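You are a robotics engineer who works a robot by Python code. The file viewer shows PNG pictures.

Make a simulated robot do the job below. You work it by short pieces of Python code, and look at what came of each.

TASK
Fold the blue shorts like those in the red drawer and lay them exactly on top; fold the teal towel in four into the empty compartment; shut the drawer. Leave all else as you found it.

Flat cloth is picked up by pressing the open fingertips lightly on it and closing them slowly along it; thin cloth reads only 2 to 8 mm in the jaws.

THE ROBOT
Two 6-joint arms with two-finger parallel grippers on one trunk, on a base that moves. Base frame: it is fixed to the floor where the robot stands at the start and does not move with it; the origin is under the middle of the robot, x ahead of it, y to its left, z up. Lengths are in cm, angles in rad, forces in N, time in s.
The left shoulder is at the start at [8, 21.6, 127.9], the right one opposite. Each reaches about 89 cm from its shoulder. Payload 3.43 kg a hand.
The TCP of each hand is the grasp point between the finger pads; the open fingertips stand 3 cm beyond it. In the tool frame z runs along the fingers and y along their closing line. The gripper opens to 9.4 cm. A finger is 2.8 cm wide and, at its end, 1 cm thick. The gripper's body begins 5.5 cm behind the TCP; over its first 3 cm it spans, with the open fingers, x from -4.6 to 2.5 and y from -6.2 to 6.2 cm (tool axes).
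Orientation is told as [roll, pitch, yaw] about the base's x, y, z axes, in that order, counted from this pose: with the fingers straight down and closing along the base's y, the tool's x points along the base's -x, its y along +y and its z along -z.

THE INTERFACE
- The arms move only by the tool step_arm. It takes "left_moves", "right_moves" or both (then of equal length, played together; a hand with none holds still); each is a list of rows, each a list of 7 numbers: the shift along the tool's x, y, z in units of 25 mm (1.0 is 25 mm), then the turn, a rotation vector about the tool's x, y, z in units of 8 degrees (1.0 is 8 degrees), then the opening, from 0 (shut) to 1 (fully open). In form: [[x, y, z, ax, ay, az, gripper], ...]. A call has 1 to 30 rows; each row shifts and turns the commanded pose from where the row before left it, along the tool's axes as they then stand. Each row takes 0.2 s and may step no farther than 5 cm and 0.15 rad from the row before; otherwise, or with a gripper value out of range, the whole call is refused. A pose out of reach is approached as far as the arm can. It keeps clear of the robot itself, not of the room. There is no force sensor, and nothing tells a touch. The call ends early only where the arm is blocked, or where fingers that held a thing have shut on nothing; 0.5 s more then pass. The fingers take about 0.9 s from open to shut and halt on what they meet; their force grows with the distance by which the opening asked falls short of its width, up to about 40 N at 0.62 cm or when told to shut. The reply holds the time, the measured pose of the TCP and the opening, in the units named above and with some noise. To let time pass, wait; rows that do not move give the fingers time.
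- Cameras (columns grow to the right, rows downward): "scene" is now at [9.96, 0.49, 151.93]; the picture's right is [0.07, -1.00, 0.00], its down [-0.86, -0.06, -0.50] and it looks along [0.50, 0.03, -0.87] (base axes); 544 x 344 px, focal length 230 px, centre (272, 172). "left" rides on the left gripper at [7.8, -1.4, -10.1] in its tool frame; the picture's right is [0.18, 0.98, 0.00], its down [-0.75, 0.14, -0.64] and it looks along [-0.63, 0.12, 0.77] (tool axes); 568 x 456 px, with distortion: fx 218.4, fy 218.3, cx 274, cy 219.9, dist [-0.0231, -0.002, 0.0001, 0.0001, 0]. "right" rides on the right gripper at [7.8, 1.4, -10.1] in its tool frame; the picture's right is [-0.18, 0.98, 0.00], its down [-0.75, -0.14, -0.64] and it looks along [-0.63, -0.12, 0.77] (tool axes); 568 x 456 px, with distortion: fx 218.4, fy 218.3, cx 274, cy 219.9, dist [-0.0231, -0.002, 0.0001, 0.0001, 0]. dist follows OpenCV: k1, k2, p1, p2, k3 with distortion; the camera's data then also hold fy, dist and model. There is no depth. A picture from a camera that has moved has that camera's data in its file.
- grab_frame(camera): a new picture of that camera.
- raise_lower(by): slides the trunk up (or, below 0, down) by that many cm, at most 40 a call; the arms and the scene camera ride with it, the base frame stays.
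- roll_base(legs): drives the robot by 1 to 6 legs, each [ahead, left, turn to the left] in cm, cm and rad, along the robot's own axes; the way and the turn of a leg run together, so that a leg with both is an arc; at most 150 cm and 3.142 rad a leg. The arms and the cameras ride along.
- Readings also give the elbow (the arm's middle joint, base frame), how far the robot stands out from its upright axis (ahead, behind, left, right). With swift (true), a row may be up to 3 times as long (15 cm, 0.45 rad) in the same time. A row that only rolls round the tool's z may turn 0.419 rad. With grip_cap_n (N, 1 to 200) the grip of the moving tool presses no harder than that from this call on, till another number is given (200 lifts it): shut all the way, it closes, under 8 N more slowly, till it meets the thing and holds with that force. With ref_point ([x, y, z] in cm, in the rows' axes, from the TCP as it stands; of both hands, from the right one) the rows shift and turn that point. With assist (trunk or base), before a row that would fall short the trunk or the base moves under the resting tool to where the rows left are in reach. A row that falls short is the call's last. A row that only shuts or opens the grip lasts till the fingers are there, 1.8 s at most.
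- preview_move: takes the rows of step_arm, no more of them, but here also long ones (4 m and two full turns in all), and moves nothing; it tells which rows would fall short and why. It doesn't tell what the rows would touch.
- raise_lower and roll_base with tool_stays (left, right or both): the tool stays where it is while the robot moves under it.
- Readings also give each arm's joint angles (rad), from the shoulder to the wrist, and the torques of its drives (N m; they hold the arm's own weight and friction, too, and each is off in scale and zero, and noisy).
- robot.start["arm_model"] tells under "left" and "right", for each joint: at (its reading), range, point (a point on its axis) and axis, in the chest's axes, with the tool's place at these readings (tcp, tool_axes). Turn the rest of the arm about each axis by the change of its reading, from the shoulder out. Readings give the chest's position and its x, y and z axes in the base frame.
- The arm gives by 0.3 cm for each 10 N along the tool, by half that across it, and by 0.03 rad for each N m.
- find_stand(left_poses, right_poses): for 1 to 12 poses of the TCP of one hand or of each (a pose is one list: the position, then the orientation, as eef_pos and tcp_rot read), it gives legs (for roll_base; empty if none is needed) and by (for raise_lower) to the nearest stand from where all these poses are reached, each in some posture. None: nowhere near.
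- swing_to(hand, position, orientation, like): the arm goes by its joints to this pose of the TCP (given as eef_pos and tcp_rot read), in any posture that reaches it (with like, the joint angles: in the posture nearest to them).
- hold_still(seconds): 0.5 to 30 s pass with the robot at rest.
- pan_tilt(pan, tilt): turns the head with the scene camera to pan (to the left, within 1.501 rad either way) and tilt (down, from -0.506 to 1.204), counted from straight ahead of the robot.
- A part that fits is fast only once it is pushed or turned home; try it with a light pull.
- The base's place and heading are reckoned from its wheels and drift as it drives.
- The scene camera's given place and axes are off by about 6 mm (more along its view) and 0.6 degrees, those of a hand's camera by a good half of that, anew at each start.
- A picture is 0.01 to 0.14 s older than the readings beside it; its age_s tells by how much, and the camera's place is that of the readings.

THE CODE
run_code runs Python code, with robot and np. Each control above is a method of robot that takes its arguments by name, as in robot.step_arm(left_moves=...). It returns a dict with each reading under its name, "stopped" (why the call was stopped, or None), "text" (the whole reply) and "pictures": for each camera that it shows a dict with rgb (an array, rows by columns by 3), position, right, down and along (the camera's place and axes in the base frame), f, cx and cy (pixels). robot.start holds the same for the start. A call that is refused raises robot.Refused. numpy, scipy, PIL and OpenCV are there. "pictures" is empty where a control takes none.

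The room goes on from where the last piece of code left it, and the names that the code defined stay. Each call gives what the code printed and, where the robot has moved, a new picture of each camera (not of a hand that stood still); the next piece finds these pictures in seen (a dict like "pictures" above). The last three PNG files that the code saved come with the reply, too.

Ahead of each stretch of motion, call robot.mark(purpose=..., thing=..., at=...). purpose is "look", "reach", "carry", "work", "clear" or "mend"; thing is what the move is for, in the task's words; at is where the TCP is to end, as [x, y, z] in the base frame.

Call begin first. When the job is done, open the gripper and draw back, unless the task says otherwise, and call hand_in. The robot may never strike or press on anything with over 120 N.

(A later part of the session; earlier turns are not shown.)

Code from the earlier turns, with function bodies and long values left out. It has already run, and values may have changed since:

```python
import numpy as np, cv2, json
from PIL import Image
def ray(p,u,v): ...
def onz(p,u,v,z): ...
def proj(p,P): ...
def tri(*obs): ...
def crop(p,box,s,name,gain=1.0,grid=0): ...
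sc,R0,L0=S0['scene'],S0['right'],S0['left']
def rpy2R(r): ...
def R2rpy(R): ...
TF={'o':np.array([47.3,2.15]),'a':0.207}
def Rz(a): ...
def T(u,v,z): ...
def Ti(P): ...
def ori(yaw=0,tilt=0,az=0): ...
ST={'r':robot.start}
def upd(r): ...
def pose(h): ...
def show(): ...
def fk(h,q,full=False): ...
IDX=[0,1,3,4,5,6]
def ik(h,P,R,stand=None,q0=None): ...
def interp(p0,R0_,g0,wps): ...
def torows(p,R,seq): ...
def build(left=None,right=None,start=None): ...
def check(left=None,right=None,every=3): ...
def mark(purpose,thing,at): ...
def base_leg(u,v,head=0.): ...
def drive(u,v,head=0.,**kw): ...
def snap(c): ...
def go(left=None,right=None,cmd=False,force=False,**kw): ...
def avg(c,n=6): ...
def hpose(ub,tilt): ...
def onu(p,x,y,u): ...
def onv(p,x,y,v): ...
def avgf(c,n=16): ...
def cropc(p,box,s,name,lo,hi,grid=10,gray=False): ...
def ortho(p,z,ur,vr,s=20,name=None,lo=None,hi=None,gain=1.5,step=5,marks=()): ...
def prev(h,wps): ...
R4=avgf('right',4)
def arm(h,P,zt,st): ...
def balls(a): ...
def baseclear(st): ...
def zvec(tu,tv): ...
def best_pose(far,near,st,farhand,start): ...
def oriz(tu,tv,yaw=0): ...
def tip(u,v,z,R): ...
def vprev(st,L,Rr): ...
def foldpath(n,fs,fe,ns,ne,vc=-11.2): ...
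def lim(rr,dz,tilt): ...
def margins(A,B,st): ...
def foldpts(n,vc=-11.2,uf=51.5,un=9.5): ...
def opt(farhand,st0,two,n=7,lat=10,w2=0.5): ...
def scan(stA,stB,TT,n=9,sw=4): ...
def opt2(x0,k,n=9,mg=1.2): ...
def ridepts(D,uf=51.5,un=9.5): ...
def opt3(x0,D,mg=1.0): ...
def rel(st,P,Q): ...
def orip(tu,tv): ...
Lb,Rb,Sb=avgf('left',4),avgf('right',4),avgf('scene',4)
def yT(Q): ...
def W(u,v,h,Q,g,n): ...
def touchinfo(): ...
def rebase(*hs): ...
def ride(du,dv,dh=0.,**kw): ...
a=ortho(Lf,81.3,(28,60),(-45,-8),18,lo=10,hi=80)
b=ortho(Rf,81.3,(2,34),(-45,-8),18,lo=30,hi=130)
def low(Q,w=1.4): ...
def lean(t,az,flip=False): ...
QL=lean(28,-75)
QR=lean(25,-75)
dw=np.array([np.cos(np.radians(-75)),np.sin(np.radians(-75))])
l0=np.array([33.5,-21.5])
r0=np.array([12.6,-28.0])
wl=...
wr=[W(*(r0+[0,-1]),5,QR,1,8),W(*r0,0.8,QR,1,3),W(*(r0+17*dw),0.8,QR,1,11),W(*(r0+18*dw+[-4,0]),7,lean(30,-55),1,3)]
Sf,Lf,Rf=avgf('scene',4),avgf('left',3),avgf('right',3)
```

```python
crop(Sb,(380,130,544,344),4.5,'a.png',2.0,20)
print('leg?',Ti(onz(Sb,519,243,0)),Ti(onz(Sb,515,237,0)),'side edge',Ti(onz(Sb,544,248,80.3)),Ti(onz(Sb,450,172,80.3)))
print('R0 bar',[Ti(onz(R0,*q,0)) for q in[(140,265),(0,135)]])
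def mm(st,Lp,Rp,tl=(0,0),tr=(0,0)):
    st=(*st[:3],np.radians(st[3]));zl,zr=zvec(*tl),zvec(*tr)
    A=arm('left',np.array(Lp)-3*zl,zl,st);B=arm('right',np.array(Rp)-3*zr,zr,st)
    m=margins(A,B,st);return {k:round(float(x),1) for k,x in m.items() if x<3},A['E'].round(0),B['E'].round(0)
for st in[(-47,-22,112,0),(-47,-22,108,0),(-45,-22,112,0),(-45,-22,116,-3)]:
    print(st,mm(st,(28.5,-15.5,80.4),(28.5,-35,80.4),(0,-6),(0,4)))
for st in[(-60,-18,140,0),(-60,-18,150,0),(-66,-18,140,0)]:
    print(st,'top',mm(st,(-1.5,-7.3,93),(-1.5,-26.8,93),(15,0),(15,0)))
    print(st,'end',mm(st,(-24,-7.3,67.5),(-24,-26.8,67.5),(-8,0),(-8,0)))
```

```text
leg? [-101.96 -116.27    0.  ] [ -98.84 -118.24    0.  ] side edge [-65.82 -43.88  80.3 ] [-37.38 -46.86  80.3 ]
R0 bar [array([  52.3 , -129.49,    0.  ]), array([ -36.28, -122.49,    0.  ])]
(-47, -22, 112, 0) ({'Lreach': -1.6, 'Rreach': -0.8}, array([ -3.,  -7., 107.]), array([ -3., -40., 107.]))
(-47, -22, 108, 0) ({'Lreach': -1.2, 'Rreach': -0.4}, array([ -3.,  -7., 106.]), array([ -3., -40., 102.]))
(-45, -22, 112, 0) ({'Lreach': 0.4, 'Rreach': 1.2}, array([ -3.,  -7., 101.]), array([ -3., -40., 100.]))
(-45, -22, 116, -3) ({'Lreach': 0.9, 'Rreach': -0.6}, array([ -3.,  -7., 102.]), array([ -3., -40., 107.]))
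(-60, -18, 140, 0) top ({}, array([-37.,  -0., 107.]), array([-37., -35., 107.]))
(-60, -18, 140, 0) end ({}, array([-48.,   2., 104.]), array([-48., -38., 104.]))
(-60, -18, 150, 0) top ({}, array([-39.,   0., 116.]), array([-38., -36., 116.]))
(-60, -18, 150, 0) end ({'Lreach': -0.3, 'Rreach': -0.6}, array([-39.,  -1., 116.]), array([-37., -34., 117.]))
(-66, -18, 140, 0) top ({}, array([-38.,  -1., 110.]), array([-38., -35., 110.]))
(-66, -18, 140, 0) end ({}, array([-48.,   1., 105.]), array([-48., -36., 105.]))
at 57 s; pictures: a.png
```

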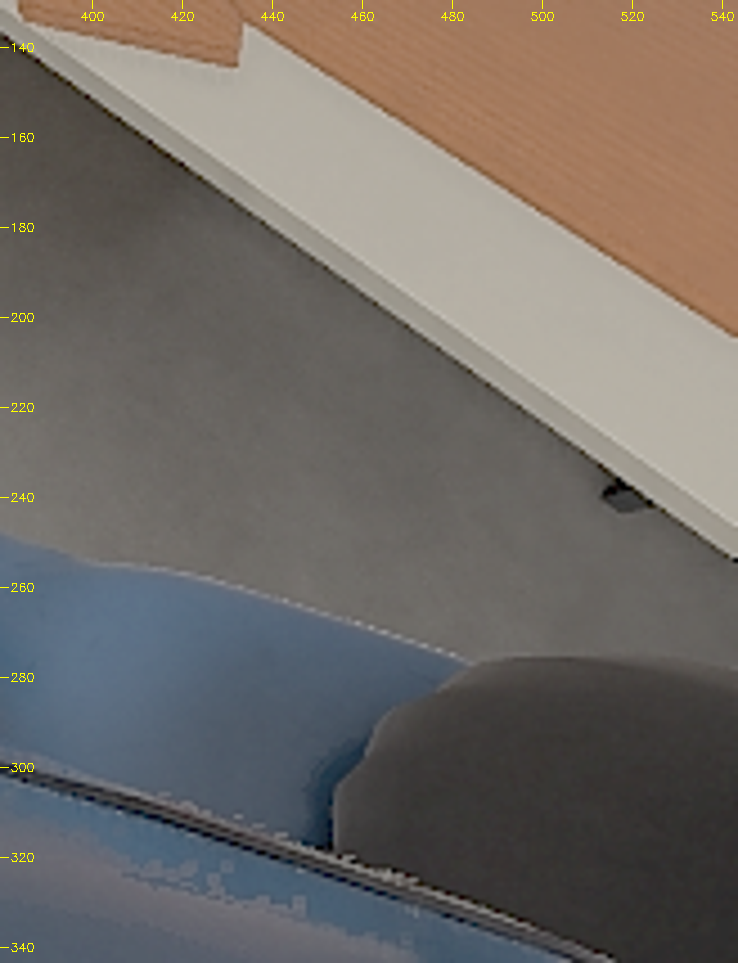

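```python
def hposeL(ub,tilt,v=2.0):
    R=ori(-90,tilt);return T(ub,v,69.72)-1.2*R[:,2],R
SD=(-64,-13,120)
q=None
for ub,tl in((-3,52),(-15,45),(-25,36),(-33,28),(-40,22)):
    q,e,el,wr_=ik('left',*hposeL(ub,tl),stand=SD,q0=q);print(ub,q[IDX],round(e,2),el,wr_)
print(vprev((*SD,0),[hposeL(ub,tl) for ub,tl in((-3,52),(-15,45),(-25,36),(-33,28),(-40,22))],[(T(7,-16,90),lean(30,-10))]*5))
mark('reach','red drawer',T(16,4,90))
drive(-64,-13,0);upd(robot.grab_frame(camera='scene'));rebase('left','right');show()
Sg=avgf('scene',6);ortho(Sg,80.6,(-5,63),(-48,46),12,'c.png')
```

```text
-3 [-0.18  0.02  1.64 -0.2  -0.77 -1.31] 0.0 [-51.54   7.74  83.88] [-20.1    2.    83.08]
-15 [-0.25 -0.25  1.97 -0.22 -0.96 -1.27] 0.0 [-61.3    9.91  84.  ] [-30.34   2.    85.06]
-25 [-0.35 -0.45  2.19 -0.22 -1.14 -1.2 ] 0.0 [-67.81  12.8   85.82] [-37.75   2.    87.28]
-33 [-0.47 -0.6   2.32 -0.23 -1.28 -1.08] 0.0 [-71.64  16.55  88.1 ] [-43.19   2.    88.88]
-40 [-0.69 -0.74  2.4  -0.25 -1.36 -0.86] 0.0 [-72.69  22.43  90.76] [-48.13   2.    89.84]
every row is in reach
t 59.3 stopped None base [-13.34, -25.06, 0.202] baseT [-65.02 -14.12 120.03] out [86.0, 40.0, 32.0, 35.0]
  left T [15.96  1.22 90.25] z [ 0.58 -0.22 -0.79] y [0.36 0.93 0.  ] w 9.38 elb [-26.91   6.62  99.2 ] q [-0.023, 0.859, 0.0, 1.052, 0.213, -1.283, -0.335] tq [0.21, 21.72, -0.32, 7.6, 0.11, 0.85, 0.03]
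  right T [  5.68 -18.27  90.36] z [ 0.49 -0.09 -0.87] y [0.19 0.98 0.  ] w 9.41 elb [-31.9  -26.36  95.4 ] q [-0.358, 0.724, 0.0, 1.37, -0.26, -1.632, 0.466] tq [0.02, 21.74, 0.05, 7.06, -0.23, 0.54, 0.0]
t 59.3 stopped None base [-13.34, -25.06, 0.202] baseT [-65.02 -14.12 120.03] out [86.0, 40.0, 32.0, 35.0]
  left T [15.96  1.22 90.25] z [ 0.58 -0.22 -0.79] y [0.36 0.93 0.  ] w 9.38 elb [-26.91   6.62  99.2 ] q [-0.023, 0.859, 0.0, 1.052, 0.213, -1.283, -0.335] tq [0.21, 21.72, -0.32, 7.6, 0.11, 0.85, 0.03]
  right T [  5.68 -18.27  90.36] z [ 0.49 -0.09 -0.87] y [0.19 0.98 0.  ] w 9.41 elb [-31.9  -26.36  95.4 ] q [-0.358, 0.724, 0.0, 1.37, -0.26, -1.632, 0.466] tq [0.02, 21.74, 0.05, 7.06, -0.23, 0.54, 0.0]
at 59 s; pictures: scene, right, left, c.png
```

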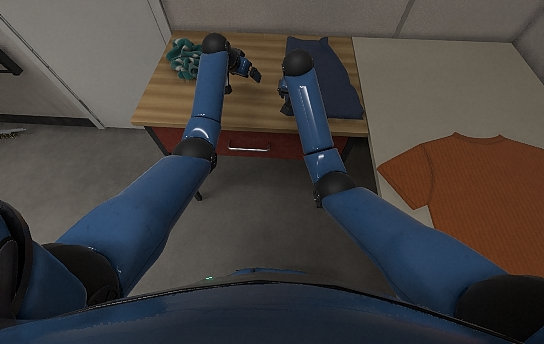

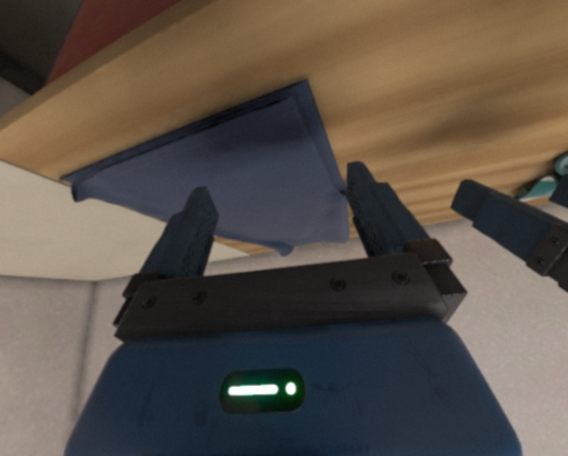

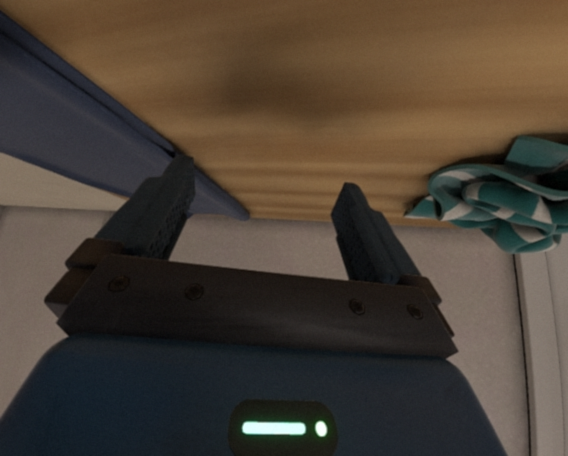

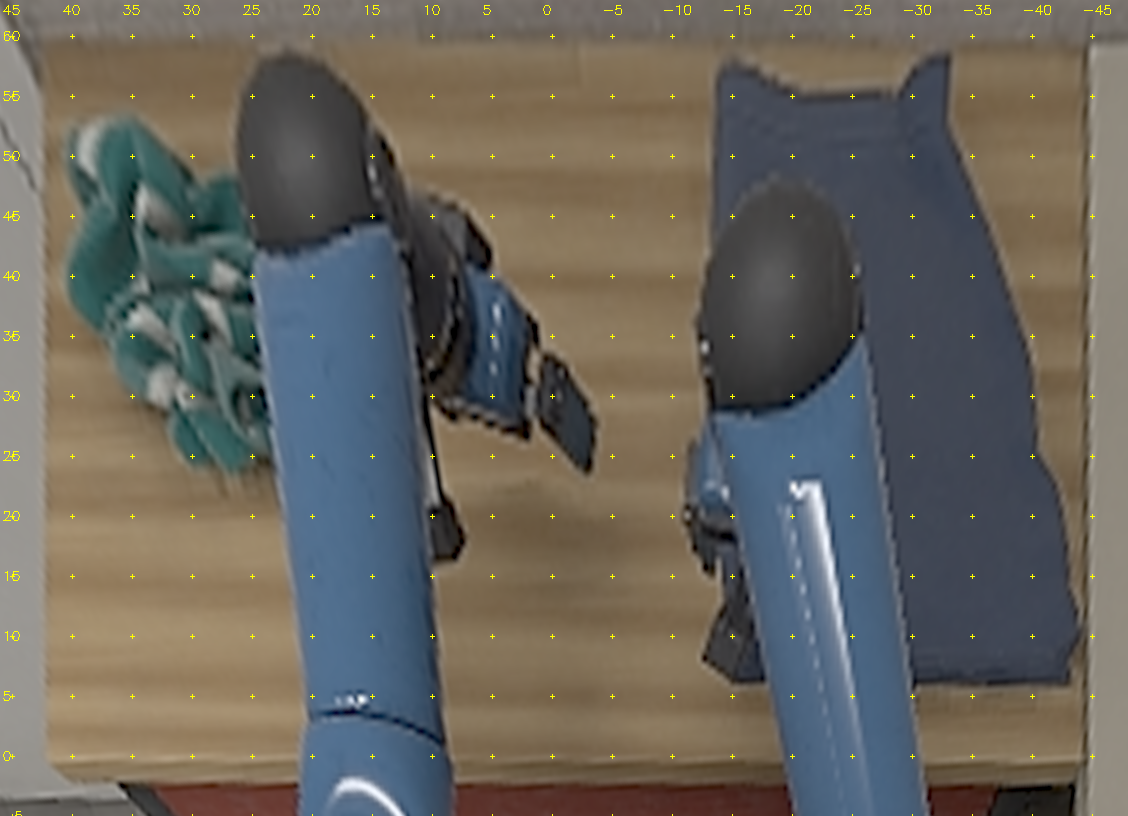

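```python
Rg=avgf('right',3)
TF['o']=T(0.0,-1.1,0)[:2]
a=ortho(Rg,80.1,(-6,34),(-48,5),16);ortho(Sg,80.1,(-8,63),(-48,46),12,'c.png')
Image.fromarray(a).save('b.png')
print('handle',Ti(onz(Sg,229.5,147.5,69.7)),Ti(onz(Sg,268.5,149.5,69.7)))
crop(Sg,(200,120,300,170),10,'a.png',1.5,10)
```

```text
handle [-2.12  7.8  69.7 ] [-2.11 -7.77 69.7 ]
at 59 s; pictures: c.png, b.png, a.png
```

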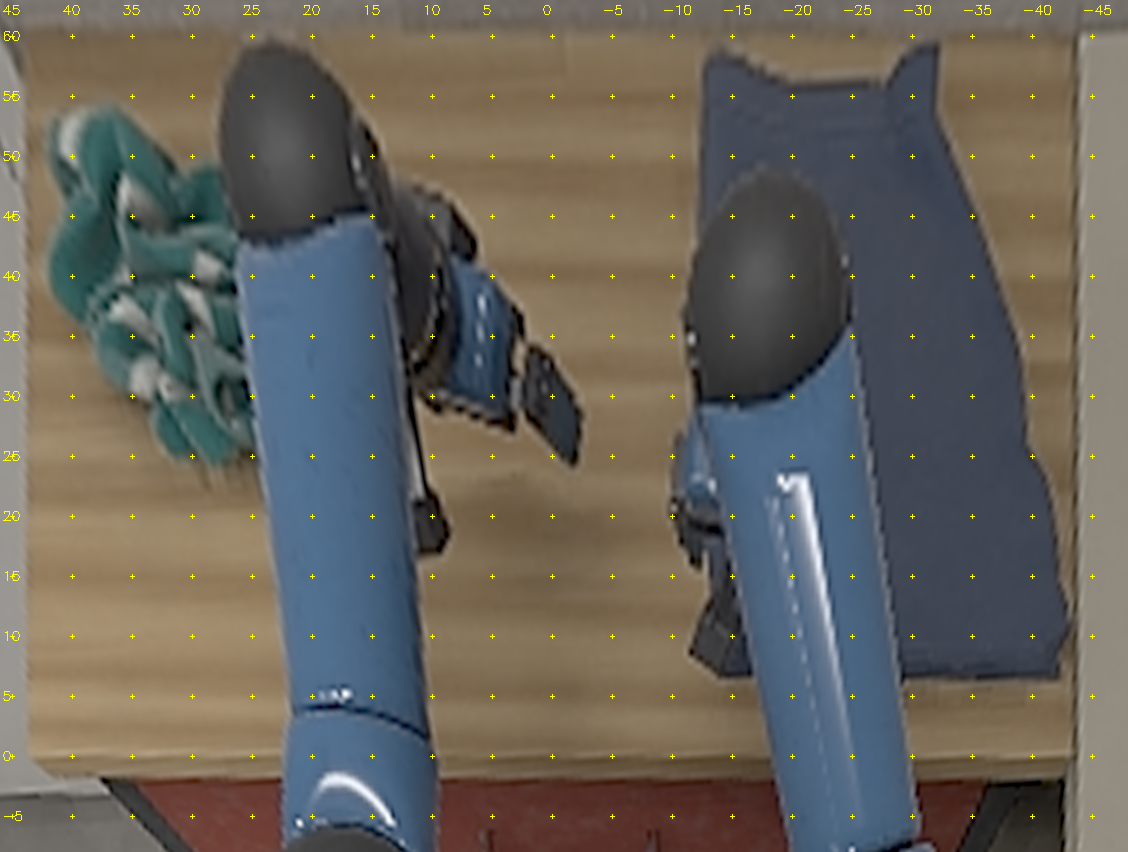

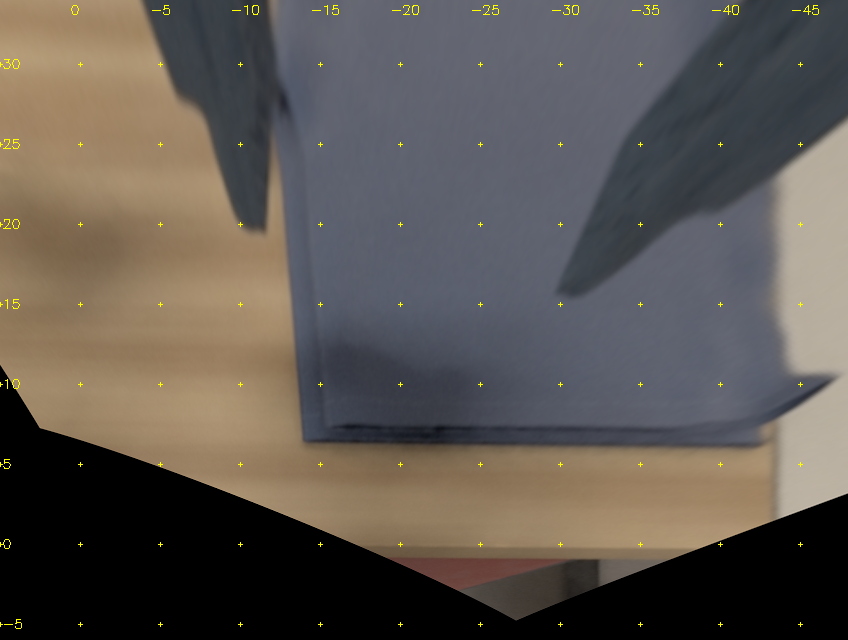

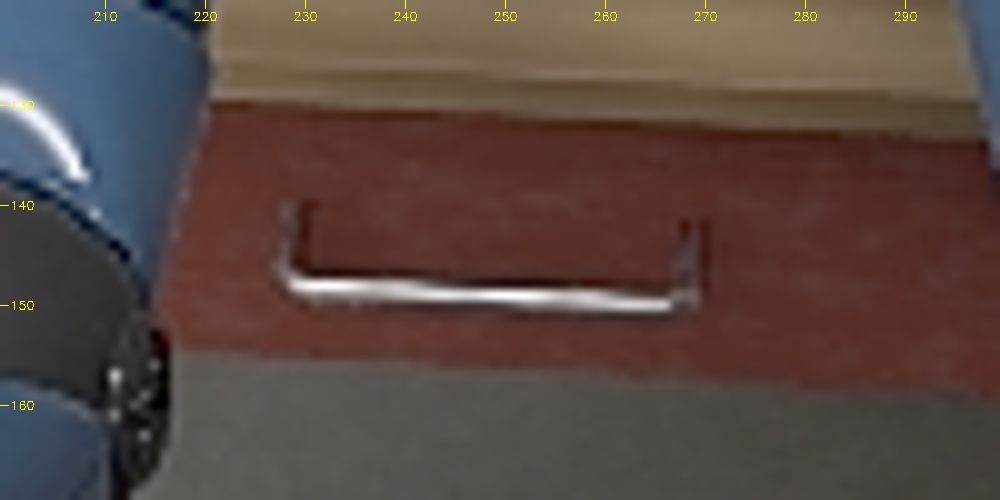

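```python
Pg,Qg=hposeL(-3.0,52)
wl=[(T(-4,2,88.5),ori(-55,45,-8),0.6,6),(T(-9.5,2,81),ori(-82,50,0),0.45,4),(Pg-5.5*Qg[:,2],Qg,0.4,3)]
mark('reach','red drawer',Pg)
go(left=wl,cmd=True)
Lh=avgf('left',2);a=Lh['rgb'].copy()
for v in np.arange(-7.5,7.6,2.5):
    x,y=proj(Lh,T(-3.0,v,69.72))[0];cv2.circle(a,(int(round(x)),int(round(y))),1,(0,255,0),-1)
crop(a,(160,20,400,280),4,'a.png',1.6,20)
```

```text
t 63.5 stopped None base [-13.31, -25.08, 0.202] baseT [-64.86 -12.93 120.03] out [74.0, 40.0, 32.0, 35.0]
  left T [-8.13  1.9  73.76] z [ 0.79 -0.   -0.61] y [0.61 0.   0.79] w 3.64 elb [-55.5    8.31  83.6 ] q [-0.195, -0.066, 0.0, 1.84, -0.199, -0.883, -1.316] tq [0.5, 8.22, 0.07, 7.59, -0.32, 1.01, 0.0]
  right T [  5.8  -17.06  90.28] z [ 0.49 -0.09 -0.87] y [0.19 0.98 0.  ] w 9.41 elb [-31.8  -25.28  95.4 ] q [-0.358, 0.724, 0.0, 1.37, -0.258, -1.632, 0.466] tq [-0.08, 21.82, 0.22, 6.71, -0.27, 0.53, -0.01]
at 64 s; pictures: scene, left, a.png
```

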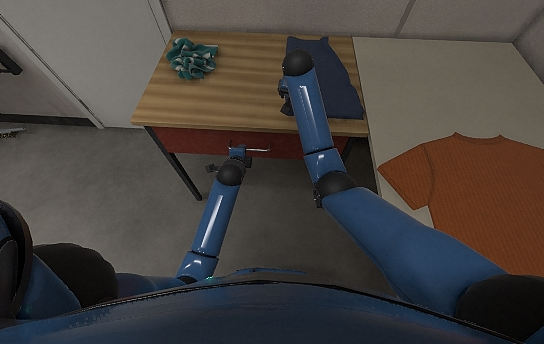

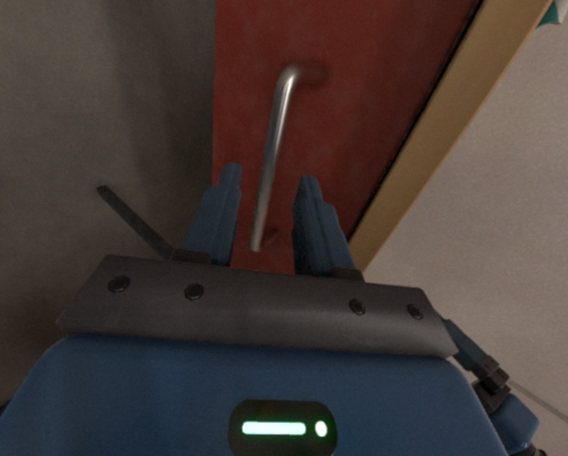

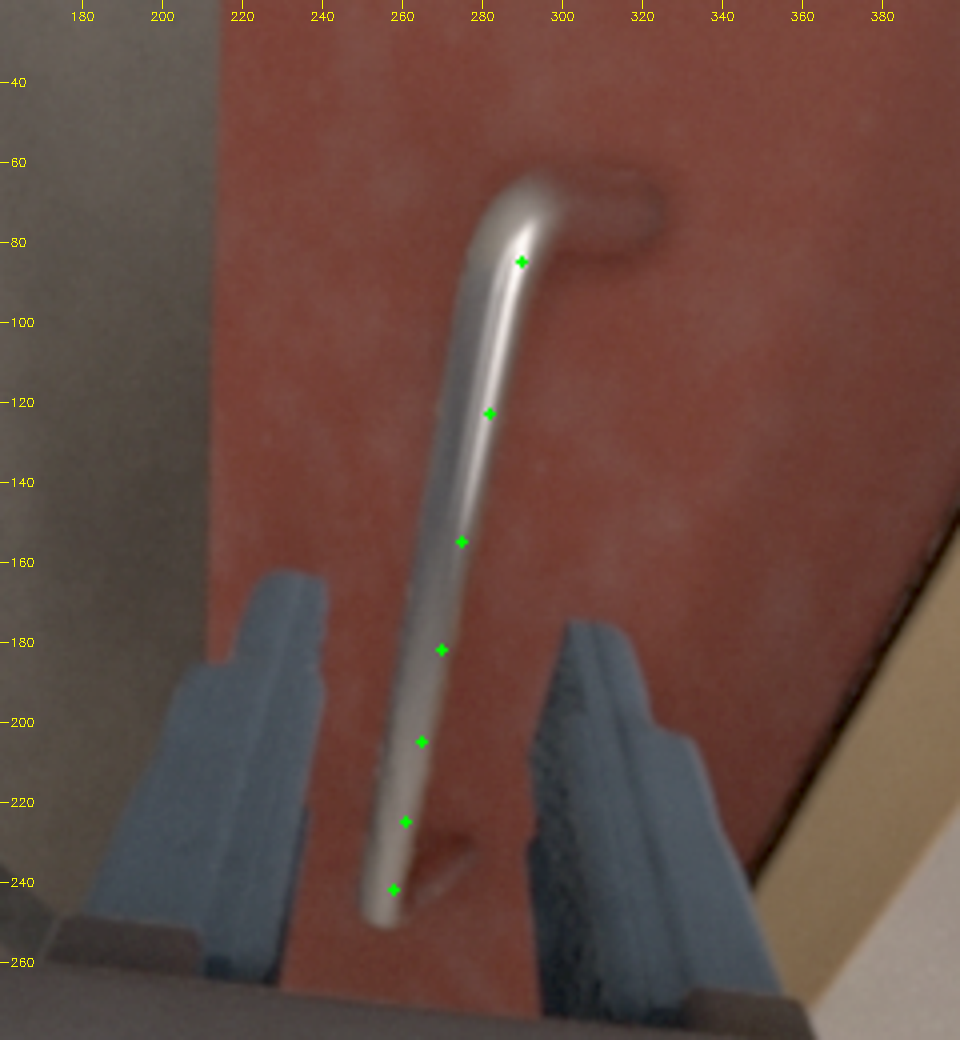

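```python
Pg,Qg=hposeL(-3.25,52)
go(left=[(Pg,Qg,0.3,3),(None,None,0,1)],cmd=True)
assert 0.9<ST['r']['left_gripper_width']<1.5
wl=[(*hposeL(-5.5,51),0,2),(*hposeL(-15,45),0,5),(*hposeL(-25,37),0,5),(*hposeL(-34,29),0,5),(*hposeL(-37.6,26),0,3),(*hposeL(-39.4,25),0,3)]
mark('work','red drawer',wl[-1][0])
go(left=wl,cmd=True)
Sh=avgf('scene',6);crop(Sh,(130,110,400,260),5.5,'a.png',1.7,10)
```

```text
off left [ 0.28 -0.08  0.14]
t 65.0 stopped None base [-13.3, -25.08, 0.202] baseT [-64.86 -12.94 120.03] out [74.0, 40.0, 32.0, 35.0]
  left T [-3.91  1.92 70.6 ] z [ 0.79 -0.   -0.61] y [0.61 0.   0.79] w 1.18 elb [-51.64   7.71  84.  ] q [-0.173, 0.042, 0.0, 1.618, -0.197, -0.764, -1.316] tq [0.04, 7.4, -0.07, 6.21, -0.01, 0.32, 0.08]
  right T [  5.8  -17.07  90.28] z [ 0.49 -0.09 -0.87] y [0.19 0.98 0.  ] w 9.41 elb [-31.8  -25.28  95.4 ] q [-0.358, 0.724, 0.0, 1.37, -0.258, -1.632, 0.466] tq [-0.15, 21.68, 0.23, 6.78, -0.26, 0.54, 0.0]
  off left [0.89 0.1  0.28]
t 70.1 stopped None base [-13.31, -25.08, 0.202] baseT [-64.68 -12.82 120.03] out [74.0, 40.0, 42.0, 35.0]
  left T [-39.02   2.1   71.09] z [ 0.45  0.01 -0.89] y [0.89 0.   0.45] w 1.18 elb [-73.4   21.88  90.5 ] q [-0.67, -0.724, 0.0, 2.381, -0.304, -1.295, -0.862] tq [-3.79, -10.23, -0.22, 1.31, 4.41, -1.69, 0.07]
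  right T [  5.93 -16.98  90.16] z [ 0.49 -0.09 -0.87] y [0.19 0.98 0.  ] w 9.41 elb [-31.8  -25.28  95.4 ] q [-0.358, 0.724, 0.0, 1.37, -0.258, -1.632, 0.466] tq [-0.1, 22.04, 0.04, 6.78, -0.24, 0.52, 0.02]
at 70 s; pictures: scene, left, a.png
```

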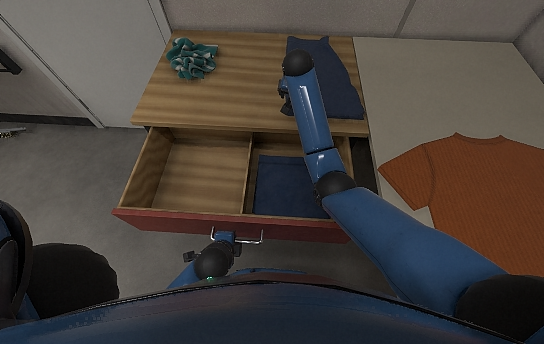

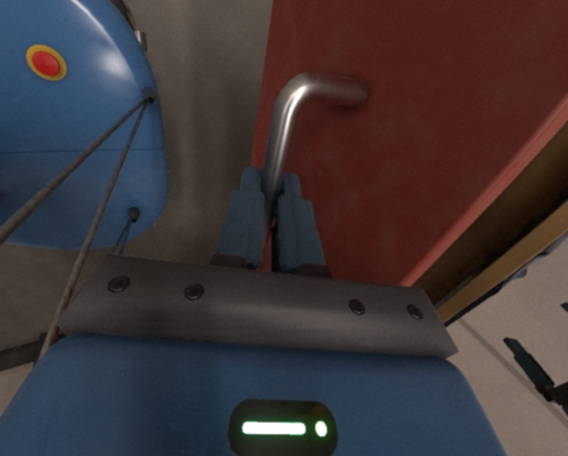

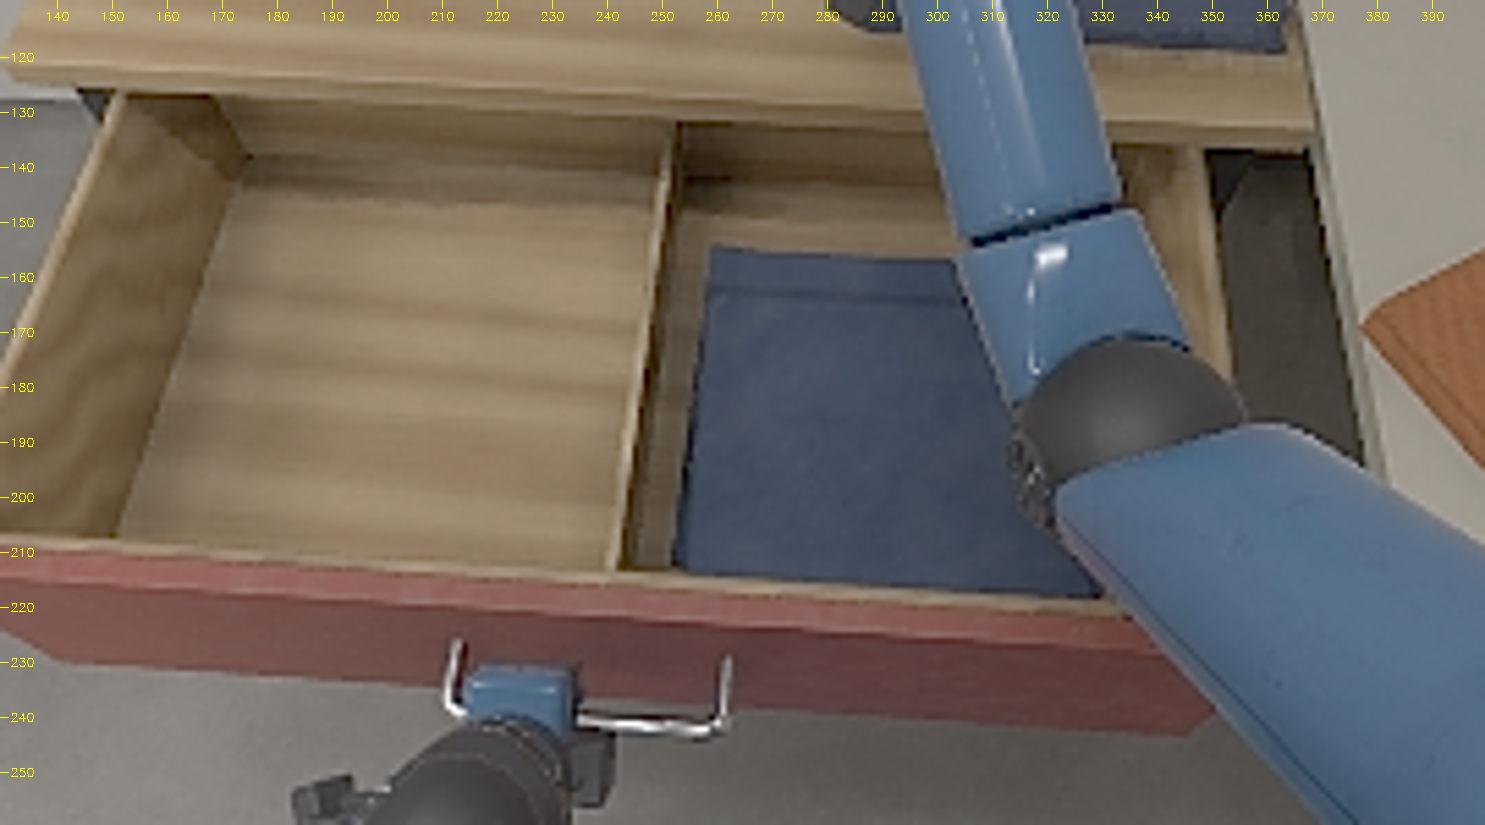

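```python
Li=avgf('left',3);crop(Li,(0,0,300,456),2.4,'a.png',1.6,20)
def torob(p,base):
    x,y,h=base;q=dict(p);M=Rz(-h)
    q['position']=M@(np.array(p['position'])-[x,y,0])
    for k in('right','down','along'): q[k]=M@np.array(p[k])
    return q
A=torob(R4,(-22.38,-7.37,0.197));B=torob(Li,ST['r']['robot x, y, heading'])
print(A['position'],B['position'])
pl=tri((A,487,170),(B,149,96));print('plug',pl)
def plane(p,a,b):
    o,d1=ray(p,*a);_,d2=ray(p,*b);n=np.cross(d1,d2);return n/np.linalg.norm(n)
for qa in((535,320),(568,300)):
    for qb in((0,235),(40,355)):
        d=np.cross(plane(A,(489,173),qa),plane(B,(147,99),qb));d/=d[2]
        print(qa,qb,'dir',d,'at z=62',pl[0]+d*(62-pl[0][2]),'z=78',pl[0]+d*(78-pl[0][2]))
```

```text
[ 25.18 -12.93  77.59] [19.87 22.94 79.45]
plug (array([21.52, 10.87, 28.57]), [0.08, 0.08])
(535, 320) (0, 235) dir [-0.25  0.05  1.  ] at z=62 [13.21 12.56 62.  ] z=78 [ 9.23 13.37 78.  ]
(535, 320) (40, 355) dir [-0.19 -0.05  1.  ] at z=62 [15.22  9.23 62.  ] z=78 [12.21  8.45 78.  ]
(568, 300) (0, 235) dir [-0.34 -0.03  1.  ] at z=62 [10.29 10.01 62.  ] z=78 [ 4.92  9.59 78.  ]
(568, 300) (40, 355) dir [-0.24 -0.14  1.  ] at z=62 [13.59  6.3  62.  ] z=78 [ 9.8   4.11 78.  ]
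at 70 s; pictures: a.png
```

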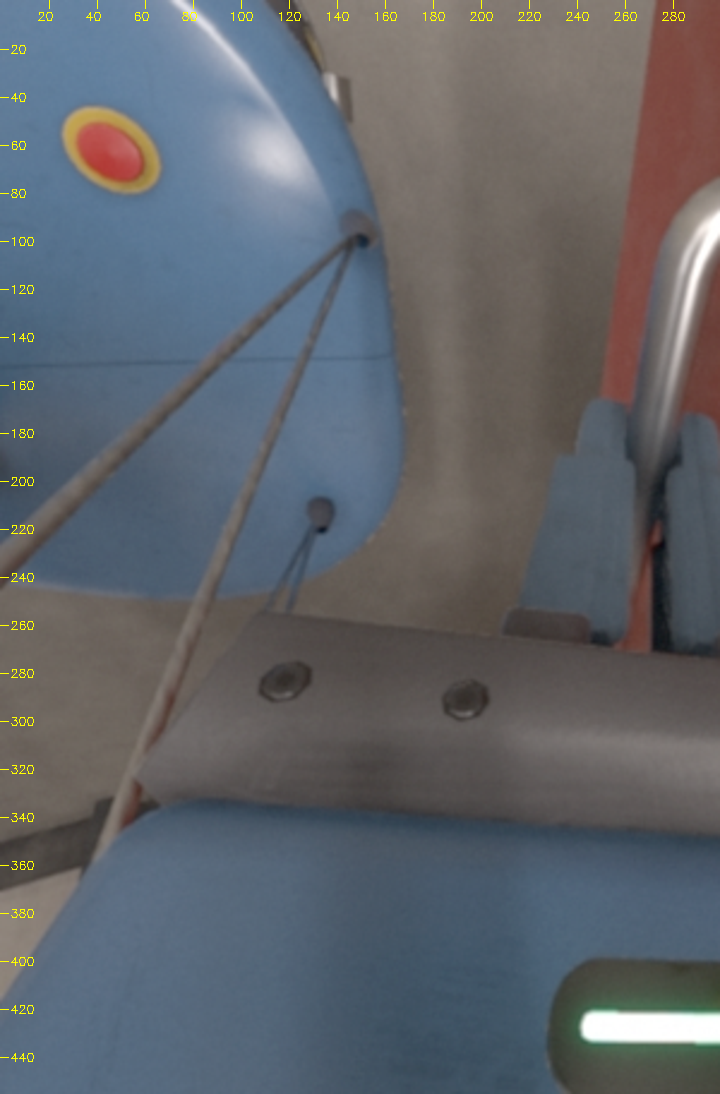

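```python
SP=(-49.2,-22.3,110.,0.)
QPL=lean(25,-75);QPR=lean(25,75)
pL=np.array([28.0,-15.3]);pR=np.array([28.0,-35.3])
def Wt(u,v,z,Q): return (tip(u,v,z+low(Q),Q),Q)
print(vprev(SP,[Wt(*pL,85,QPL),Wt(*pL,80,QPL),Wt(26.5,pL[1],84,lean(20,-75))],[Wt(*pR,85,QPR),Wt(*pR,80,QPR),Wt(26.5,pR[1],84,lean(20,75))]))
for h,p,Q in(('left',pL,QPL),('right',pR,QPR)):
    print(ik(h,*Wt(*p,80,Q),stand=SP))
def hang(h,tu,tv):
    """closing axis along u, camera outward; tu = lean toward +u, tv = lean toward the other hand"""
    return oriz(tu,-tv,-90) if h=='left' else oriz(tu,tv,90)
SL=(-60,-16,136.,0.)
path=[(15,108,12),(2,104,18),(-2,97,12),(-3,90,8),(-14,79,0),(-26,68,-8)]
print(vprev(SL,[Wt(u,-7,z,hang('left',t,8)) for u,z,t in path],[Wt(u,-27,z,hang('right',t,8)) for u,z,t in path]))
for u,z,t in path: print(mm((*SL[:3],0),(u,-7,z),(u,-27,z),(t,-8),(t,8)))
```

```text
every row is in reach
(array([-0.07,  1.18,  0.  ,  0.57,  0.41, -1.6 , -1.19]), 2.203424539675745e-12, array([-6.38, -3.34, 99.72]), array([ 25.43,  -5.71, 101.89]))
(array([ 0.02,  1.17,  0.  ,  0.6 ,  0.42, -1.65, -1.26]), 2.806894656819381e-14, array([ -6.43, -44.4 ,  99.2 ]), array([ 25.42, -44.89, 101.89]))
every row is in reach
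({}, array([-20.,   1., 120.]), array([-20., -34., 120.]))
({'Lq6': -0.5, 'Rq6': -0.8}, array([-30.,   1., 107.]), array([-30., -34., 107.]))
({'Lq6': 0.6, 'Rq6': 0.3}, array([-34.,   2., 104.]), array([-34., -35., 104.]))
({}, array([-36.,   2., 103.]), array([-36., -35., 103.]))
({}, array([-45.,   4., 100.]), array([-45., -36., 100.]))
({}, array([-52.,   6., 100.]), array([-53., -38., 100.]))
at 70 s; pictures: scene
```

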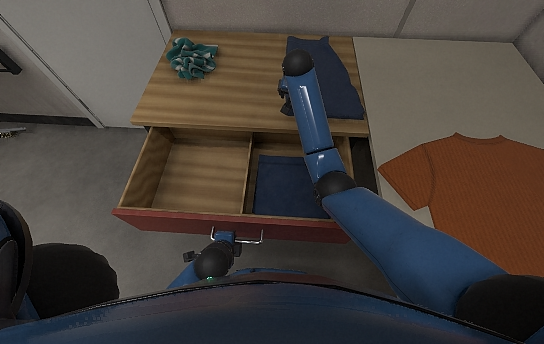

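```python
Ph,Qh=hposeL(-38.6,25)
mark('clear','red drawer',Ph-3.5*Qh[:,2]+[0,0,11])
go(left=[(Ph,Qh,0.33,2),(Ph-3.5*Qh[:,2],Qh,0.4,3)],cmd=True)
upd(robot.raise_lower(by=11));rebase('left','right');show()
OP=5.5;g0=OP/9.4
PL,QL=rel(SP,*Wt(pL[0]-1,pL[1],85.5,QPL));PR,QR=rel(SP,*Wt(pR[0]-1,pR[1],85.5,QPR))
print(Ti(PL),Ti(PR))
wl=[(T(-30,1.5,87),ori(-88,24,-10),0.5,4),(T(-10,-1,97),ori(-84,26,-30),g0,6),(PL,QL,g0,8)]
wr=[(PR,QR,g0,18)]
check(left=wl,right=wr)
```

```text
t 71.5 stopped None base [-13.31, -25.08, 0.202] baseT [-64.86 -12.92 120.02] out [74.0, 40.0, 44.0, 35.0]
  left T [-40.42   1.95  73.89] z [ 0.42  0.   -0.91] y [0.91 0.   0.42] w 3.58 elb [-73.09  22.84  90.8 ] q [-0.714, -0.74, 0.0, 2.48, -0.288, -1.414, -0.85] tq [0.11, -3.76, -0.55, 7.23, -0.43, 0.52, 0.04]
  right T [  5.8  -17.05  90.29] z [ 0.49 -0.09 -0.87] y [0.19 0.98 0.  ] w 9.41 elb [-31.8  -25.28  95.4 ] q [-0.358, 0.724, 0.0, 1.37, -0.258, -1.632, 0.466] tq [-0.18, 21.74, 0.3, 6.98, -0.22, 0.5, 0.01]
t 73.3 stopped None base [-13.31, -25.08, 0.202] baseT [-64.85 -12.92 131.08] out [74.0, 40.0, 44.0, 35.0]
  left T [-40.44   1.94  84.81] z [ 0.42  0.   -0.91] y [0.91 0.   0.42] w 3.58 elb [-73.07  22.93 101.9 ] q [-0.714, -0.74, 0.0, 2.477, -0.288, -1.41, -0.848] tq [-0.17, -3.49, 0.11, 7.68, -0.44, 0.47, 0.03]
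  right T [  5.84 -17.04 101.26] z [ 0.49 -0.09 -0.87] y [0.19 0.98 0.  ] w 9.41 elb [-31.8  -25.28 106.4 ] q [-0.358, 0.724, 0.0, 1.368, -0.258, -1.63, 0.466] tq [-0.04, 22.26, 0.19, 6.8, -0.32, 0.46, -0.02]
[ 11.07  -5.08 109.89] [ 10.95 -27.53 109.89]
left rows 18 max step 3.75 max turn 0.05
   2 [-32.61   1.61  86.45] err 0.00 q [-0.35 -0.5   2.43 -0.09 -1.52 -1.2 ] elb [-70.    13.54  97.53] wr [-40.92   2.67 105.16]
   5 [-23.33   0.67  90.33] err 0.00 q [-0.21 -0.18  2.32  0.04 -1.73 -1.29] elb [-59.36   9.15  94.77] wr [-31.39   3.13 109.02]
   8 [-13.33  -0.58  95.33] err 0.00 q [-0.14  0.16  2.12  0.14 -1.86 -1.26] elb [-47.37   7.22  95.92] wr [-21.17   3.4  113.85]
   11 [ -4.73  -2.02 100.22] err 0.00 q [-0.11  0.47  1.83  0.25 -1.94 -1.18] elb [-37.07   6.35 100.52] wr [-11.1    3.4  118.94]
   14 [  3.17  -3.55 105.06] err 0.00 q [-0.09  0.78  1.43  0.34 -1.93 -1.11] elb [-28.7    5.94 108.  ] wr [ -1.09   3.32 123.89]
   17 [ 11.07  -5.08 109.89] err 0.00 q [-0.07  1.17  0.76  0.42 -1.77 -1.12] elb [-22.     5.79 120.53] wr [  8.87   3.3  128.47]
right rows 18 max step 0.81 max turn 0.083
   2 [  6.69 -18.78 102.7 ] err 0.00 q [-0.28  0.73  1.4  -0.11 -1.64  0.18] elb [-31.01 -27.14 106.64] wr [ -3.33 -19.27 120.57]
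   5 [  7.54 -20.53 104.14] err 0.00 q [-0.21  0.77  1.39  0.04 -1.66 -0.1 ] elb [-29.72 -28.97 107.58] wr [ -1.83 -23.28 122.15]
   8 [  8.4  -22.28 105.58] err 0.00 q [-0.14  0.83  1.33  0.18 -1.71 -0.37] elb [-28.06 -30.75 109.26] wr [  0.2  -27.06 123.74]
   11 [  9.25 -24.03 107.01] err 0.00 q [-0.07  0.91  1.22  0.3  -1.75 -0.63] elb [-26.18 -32.44 111.75] wr [  2.7  -30.48 125.33]
   14 [ 10.1  -25.78 108.45] err 0.00 q [-0.02  1.02  1.04  0.39 -1.8  -0.9 ] elb [-24.19 -33.97 115.23] wr [  5.56 -33.45 126.91]
   17 [ 10.95 -27.53 109.89] err 0.00 q [ 0.01  1.17  0.78  0.44 -1.81 -1.19] elb [-22.22 -35.25 120.22] wr [  8.67 -35.88 128.47]
every row is in reach
at 73 s; pictures: scene, right, left
```

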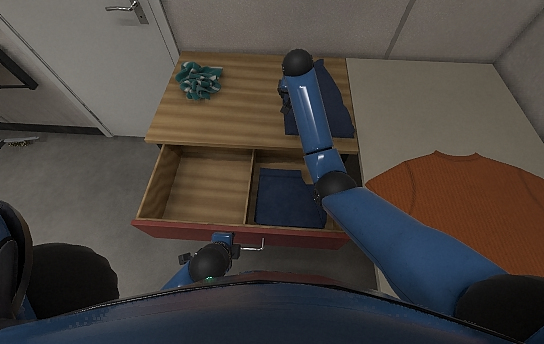

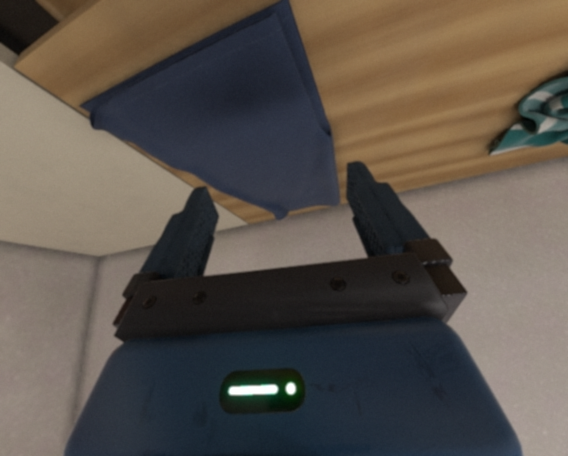

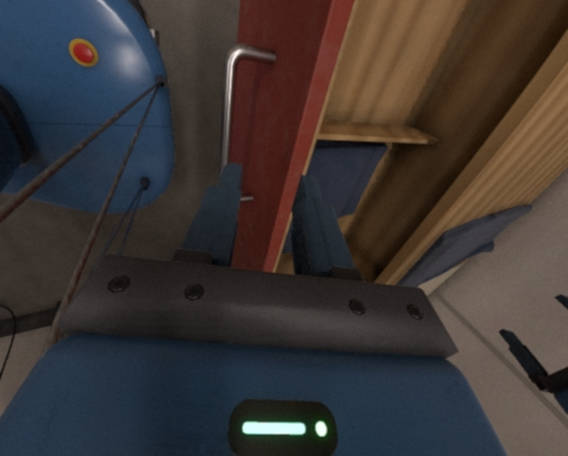

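```python
mark('reach','blue shorts',Wt(*pL,85,QPL)[0])
go(left=wl,right=wr,cmd=True)
c=Ti(ST['r']['chest position']);h=ST['r']['robot x, y, heading'][2];M=Rz(TF['a']-h)
d1=M@np.array([8,SP[1]-c[1],0]);d2=M@np.array([SP[0]-0.5-c[0]-8,0,0])
r=upd(robot.roll_base(legs=[[float(d1[0]),float(d1[1]),0.],[float(d2[0]),float(d2[1]),float(TF['a']-h)]]));print(r['stopped'])
upd(robot.grab_frame(camera='scene'));rebase('left','right');show()
Lj,Rj,Sj=avgf('left',3),avgf('right',3),avgf('scene',4)
a=ortho(Lj,80.8,(-3,60),(-48,-3),12);b=ortho(Rj,80.8,(-3,60),(-48,-3),12)
Image.fromarray(np.hstack([a,b])).save('b.png')
ortho(Sj,65,(-42,8),(-42,12),16,'a.png')
```

```text
t 78.3 stopped None base [-13.31, -25.08, 0.202] baseT [-64.85 -12.93 131.08] out [81.0, 40.0, 32.0, 35.0]
  left T [ 11.07  -5.16 110.09] z [ 0.11 -0.41 -0.9 ] y [0.97 0.25 0.  ] w 5.52 elb [-22.01   5.77 120.5 ] q [-0.075, 1.173, 0.0, 0.773, 0.421, -1.77, -1.112] tq [0.27, 23.08, 0.0, 7.28, 0.4, 0.35, 0.05]
  right T [ 10.95 -27.66 109.92] z [ 0.11  0.4  -0.91] y [-0.96  0.27  0.  ] w 5.49 elb [-22.25 -35.25 120.3 ] q [0.016, 1.168, 0.0, 0.784, 0.433, -1.813, -1.189] tq [-0.1, 26.26, 0.05, 6.84, 0.47, 0.13, 0.01]
None
t 81.5 stopped None base [3.52, -30.37, 0.21] baseT [-49.54 -22.1  131.08] out [81.0, 40.0, 36.0, 36.0]
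  left T [ 26.27 -13.9  110.02] z [ 0.11 -0.41 -0.91] y [0.97 0.26 0.  ] w 5.52 elb [ -6.91  -3.12 120.4 ] q [-0.075, 1.171, 0.0, 0.778, 0.421, -1.773, -1.11] tq [0.23, 23.54, 0.23, 6.8, 0.42, 0.34, -0.04]
  right T [ 26.35 -36.45 109.77] z [ 0.11  0.41 -0.91] y [-0.97  0.26 -0.  ] w 5.49 elb [ -6.98 -44.29 120.1 ] q [0.017, 1.164, 0.0, 0.787, 0.436, -1.812, -1.19] tq [-0.04, 26.41, 0.16, 6.36, 0.5, 0.18, -0.03]
at 82 s; pictures: scene, right, left, b.png, a.png
```

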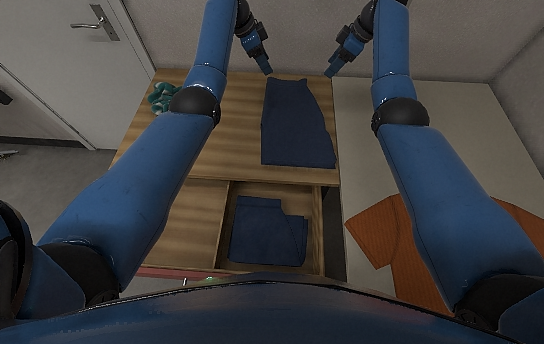

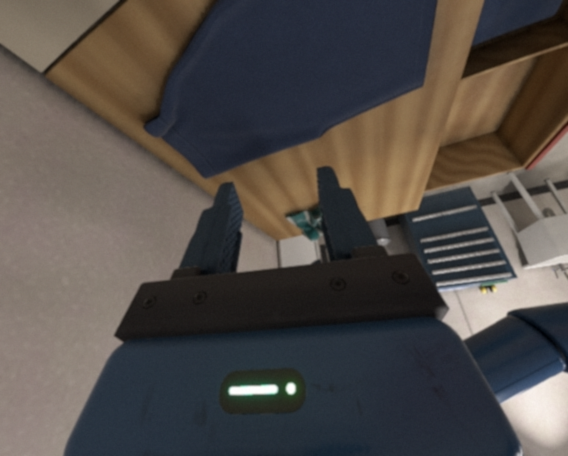

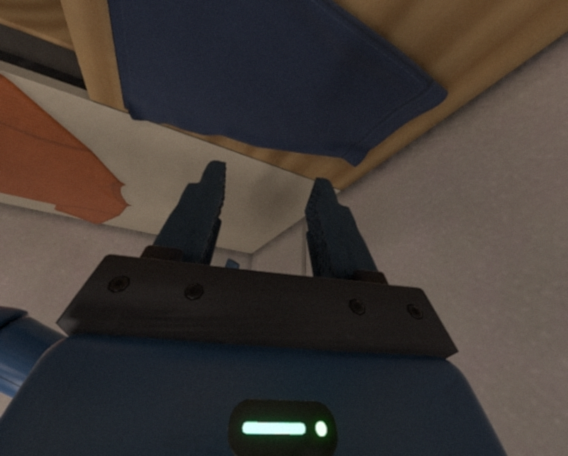

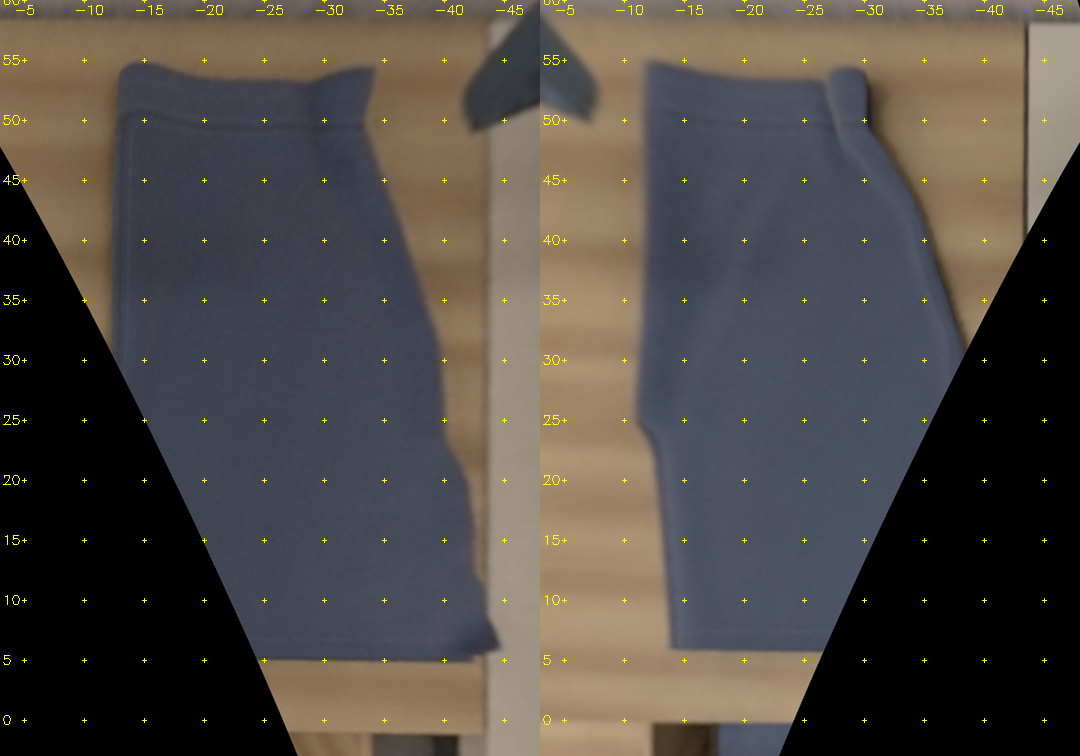

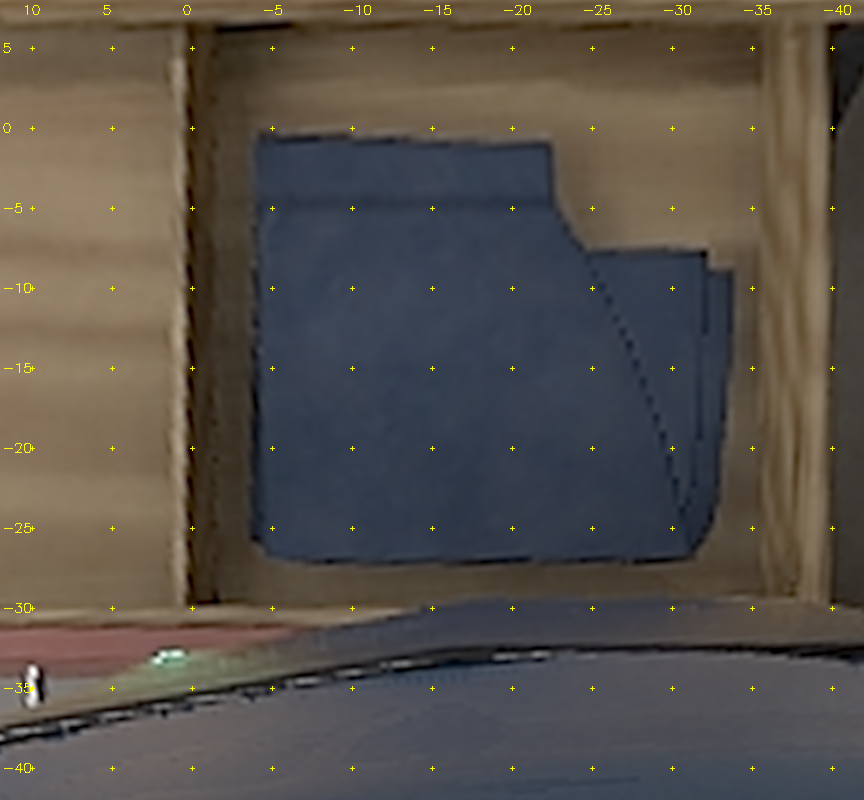

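```python
mark('reach','blue shorts',Wt(27.4,-15.5,80.3,QPL)[0])
r=upd(robot.raise_lower(by=-21));print(r['stopped']);upd(robot.grab_frame(camera='scene'));rebase('left','right');show()
pL=np.array([27.4,-15.5]);pR=np.array([27.4,-35.7])
go(left=[W(*pL,3.5,QPL,g0,2),W(*pL,1.3,QPL,g0,2)],right=[W(*pR,3.5,QPR,g0,2),W(*pR,1.3,QPR,g0,2)],cmd=True)
touchinfo()
go(left=[W(*pL,0.1,QPL,g0,3)],right=[W(*pR,0.1,QPR,g0,3)],cmd=True)
touchinfo()
```

```text
None
t 84.6 stopped None base [3.52, -30.38, 0.21] baseT [-49.69 -22.1  110.09] out [80.0, 40.0, 36.0, 36.0]
  left T [ 26.13 -13.94  89.22] z [ 0.11 -0.41 -0.9 ] y [0.97 0.26 0.  ] w 5.52 elb [-6.94 -3.22 99.4 ] q [-0.077, 1.171, 0.0, 0.782, 0.421, -1.775, -1.108] tq [0.24, 22.93, -0.15, 7.17, 0.35, 0.45, 0.02]
  right T [ 26.21 -36.48  88.99] z [ 0.11  0.41 -0.91] y [-0.97  0.26 -0.  ] w 5.49 elb [ -6.98 -44.29  99.2 ] q [0.019, 1.164, 0.0, 0.789, 0.436, -1.813, -1.189] tq [-0.01, 25.54, 0.06, 6.62, 0.44, 0.25, -0.04]
t 86.2 stopped None base [3.52, -30.38, 0.21] baseT [-49.63 -22.11 110.09] out [82.0, 40.0, 36.0, 36.0]
  left T [ 27.1  -14.24  84.48] z [ 0.11 -0.41 -0.9 ] y [0.97 0.26 0.  ] w 5.52 elb [-6.96 -3.31 99.5 ] q [-0.08, 1.173, 0.0, 0.627, 0.412, -1.634, -1.168] tq [0.88, 23.11, -0.25, 7.14, 0.32, 0.23, 0.02]
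  right T [ 27.14 -36.84  84.48] z [ 0.11  0.41 -0.91] y [-0.97  0.26 -0.  ] w 5.49 elb [ -6.92 -44.5   99.2 ] q [0.023, 1.166, 0.0, 0.642, 0.428, -1.684, -1.255] tq [-0.46, 26.7, 0.2, 6.8, 0.45, 0.16, 0.03]
    left lag [ 0.02  0.04 -0.13] tip z 81.17 tq 23.11 7.14 0.23
    right lag [ 0.07  0.09 -0.13] tip z 81.17 tq 26.7 6.8 0.16
  off left [ 0.07 -0.05  0.44]
  off right [-0.02  0.06  0.25]
t 87.1 stopped None base [3.52, -30.38, 0.21] baseT [-49.83 -22.13 110.12] out [81.0, 40.0, 36.0, 36.0]
  left T [ 27.14 -14.33  83.85] z [ 0.12 -0.41 -0.9 ] y [0.97 0.26 0.01] w 5.49 elb [-6.96 -3.31 99.4 ] q [-0.08, 1.171, 0.0, 0.606, 0.414, -1.604, -1.183] tq [2.09, 17.45, -0.11, 4.21, -0.68, -0.07, 0.13]
  right T [ 27.06 -36.86  83.66] z [ 0.12  0.41 -0.9 ] y [-0.97  0.26 -0.01] w 5.49 elb [ -7.02 -44.48  99.  ] q [0.024, 1.159, 0.0, 0.627, 0.428, -1.66, -1.265] tq [0.38, 21.89, 0.01, 4.85, 0.07, -0.16, -0.08]
    left lag [ 0.07 -0.05  0.44] tip z 80.54 tq 17.45 4.21 -0.07
    right lag [-0.02  0.06  0.25] tip z 80.35 tq 21.89 4.85 -0.16
at 87 s; pictures: scene, right, left
```

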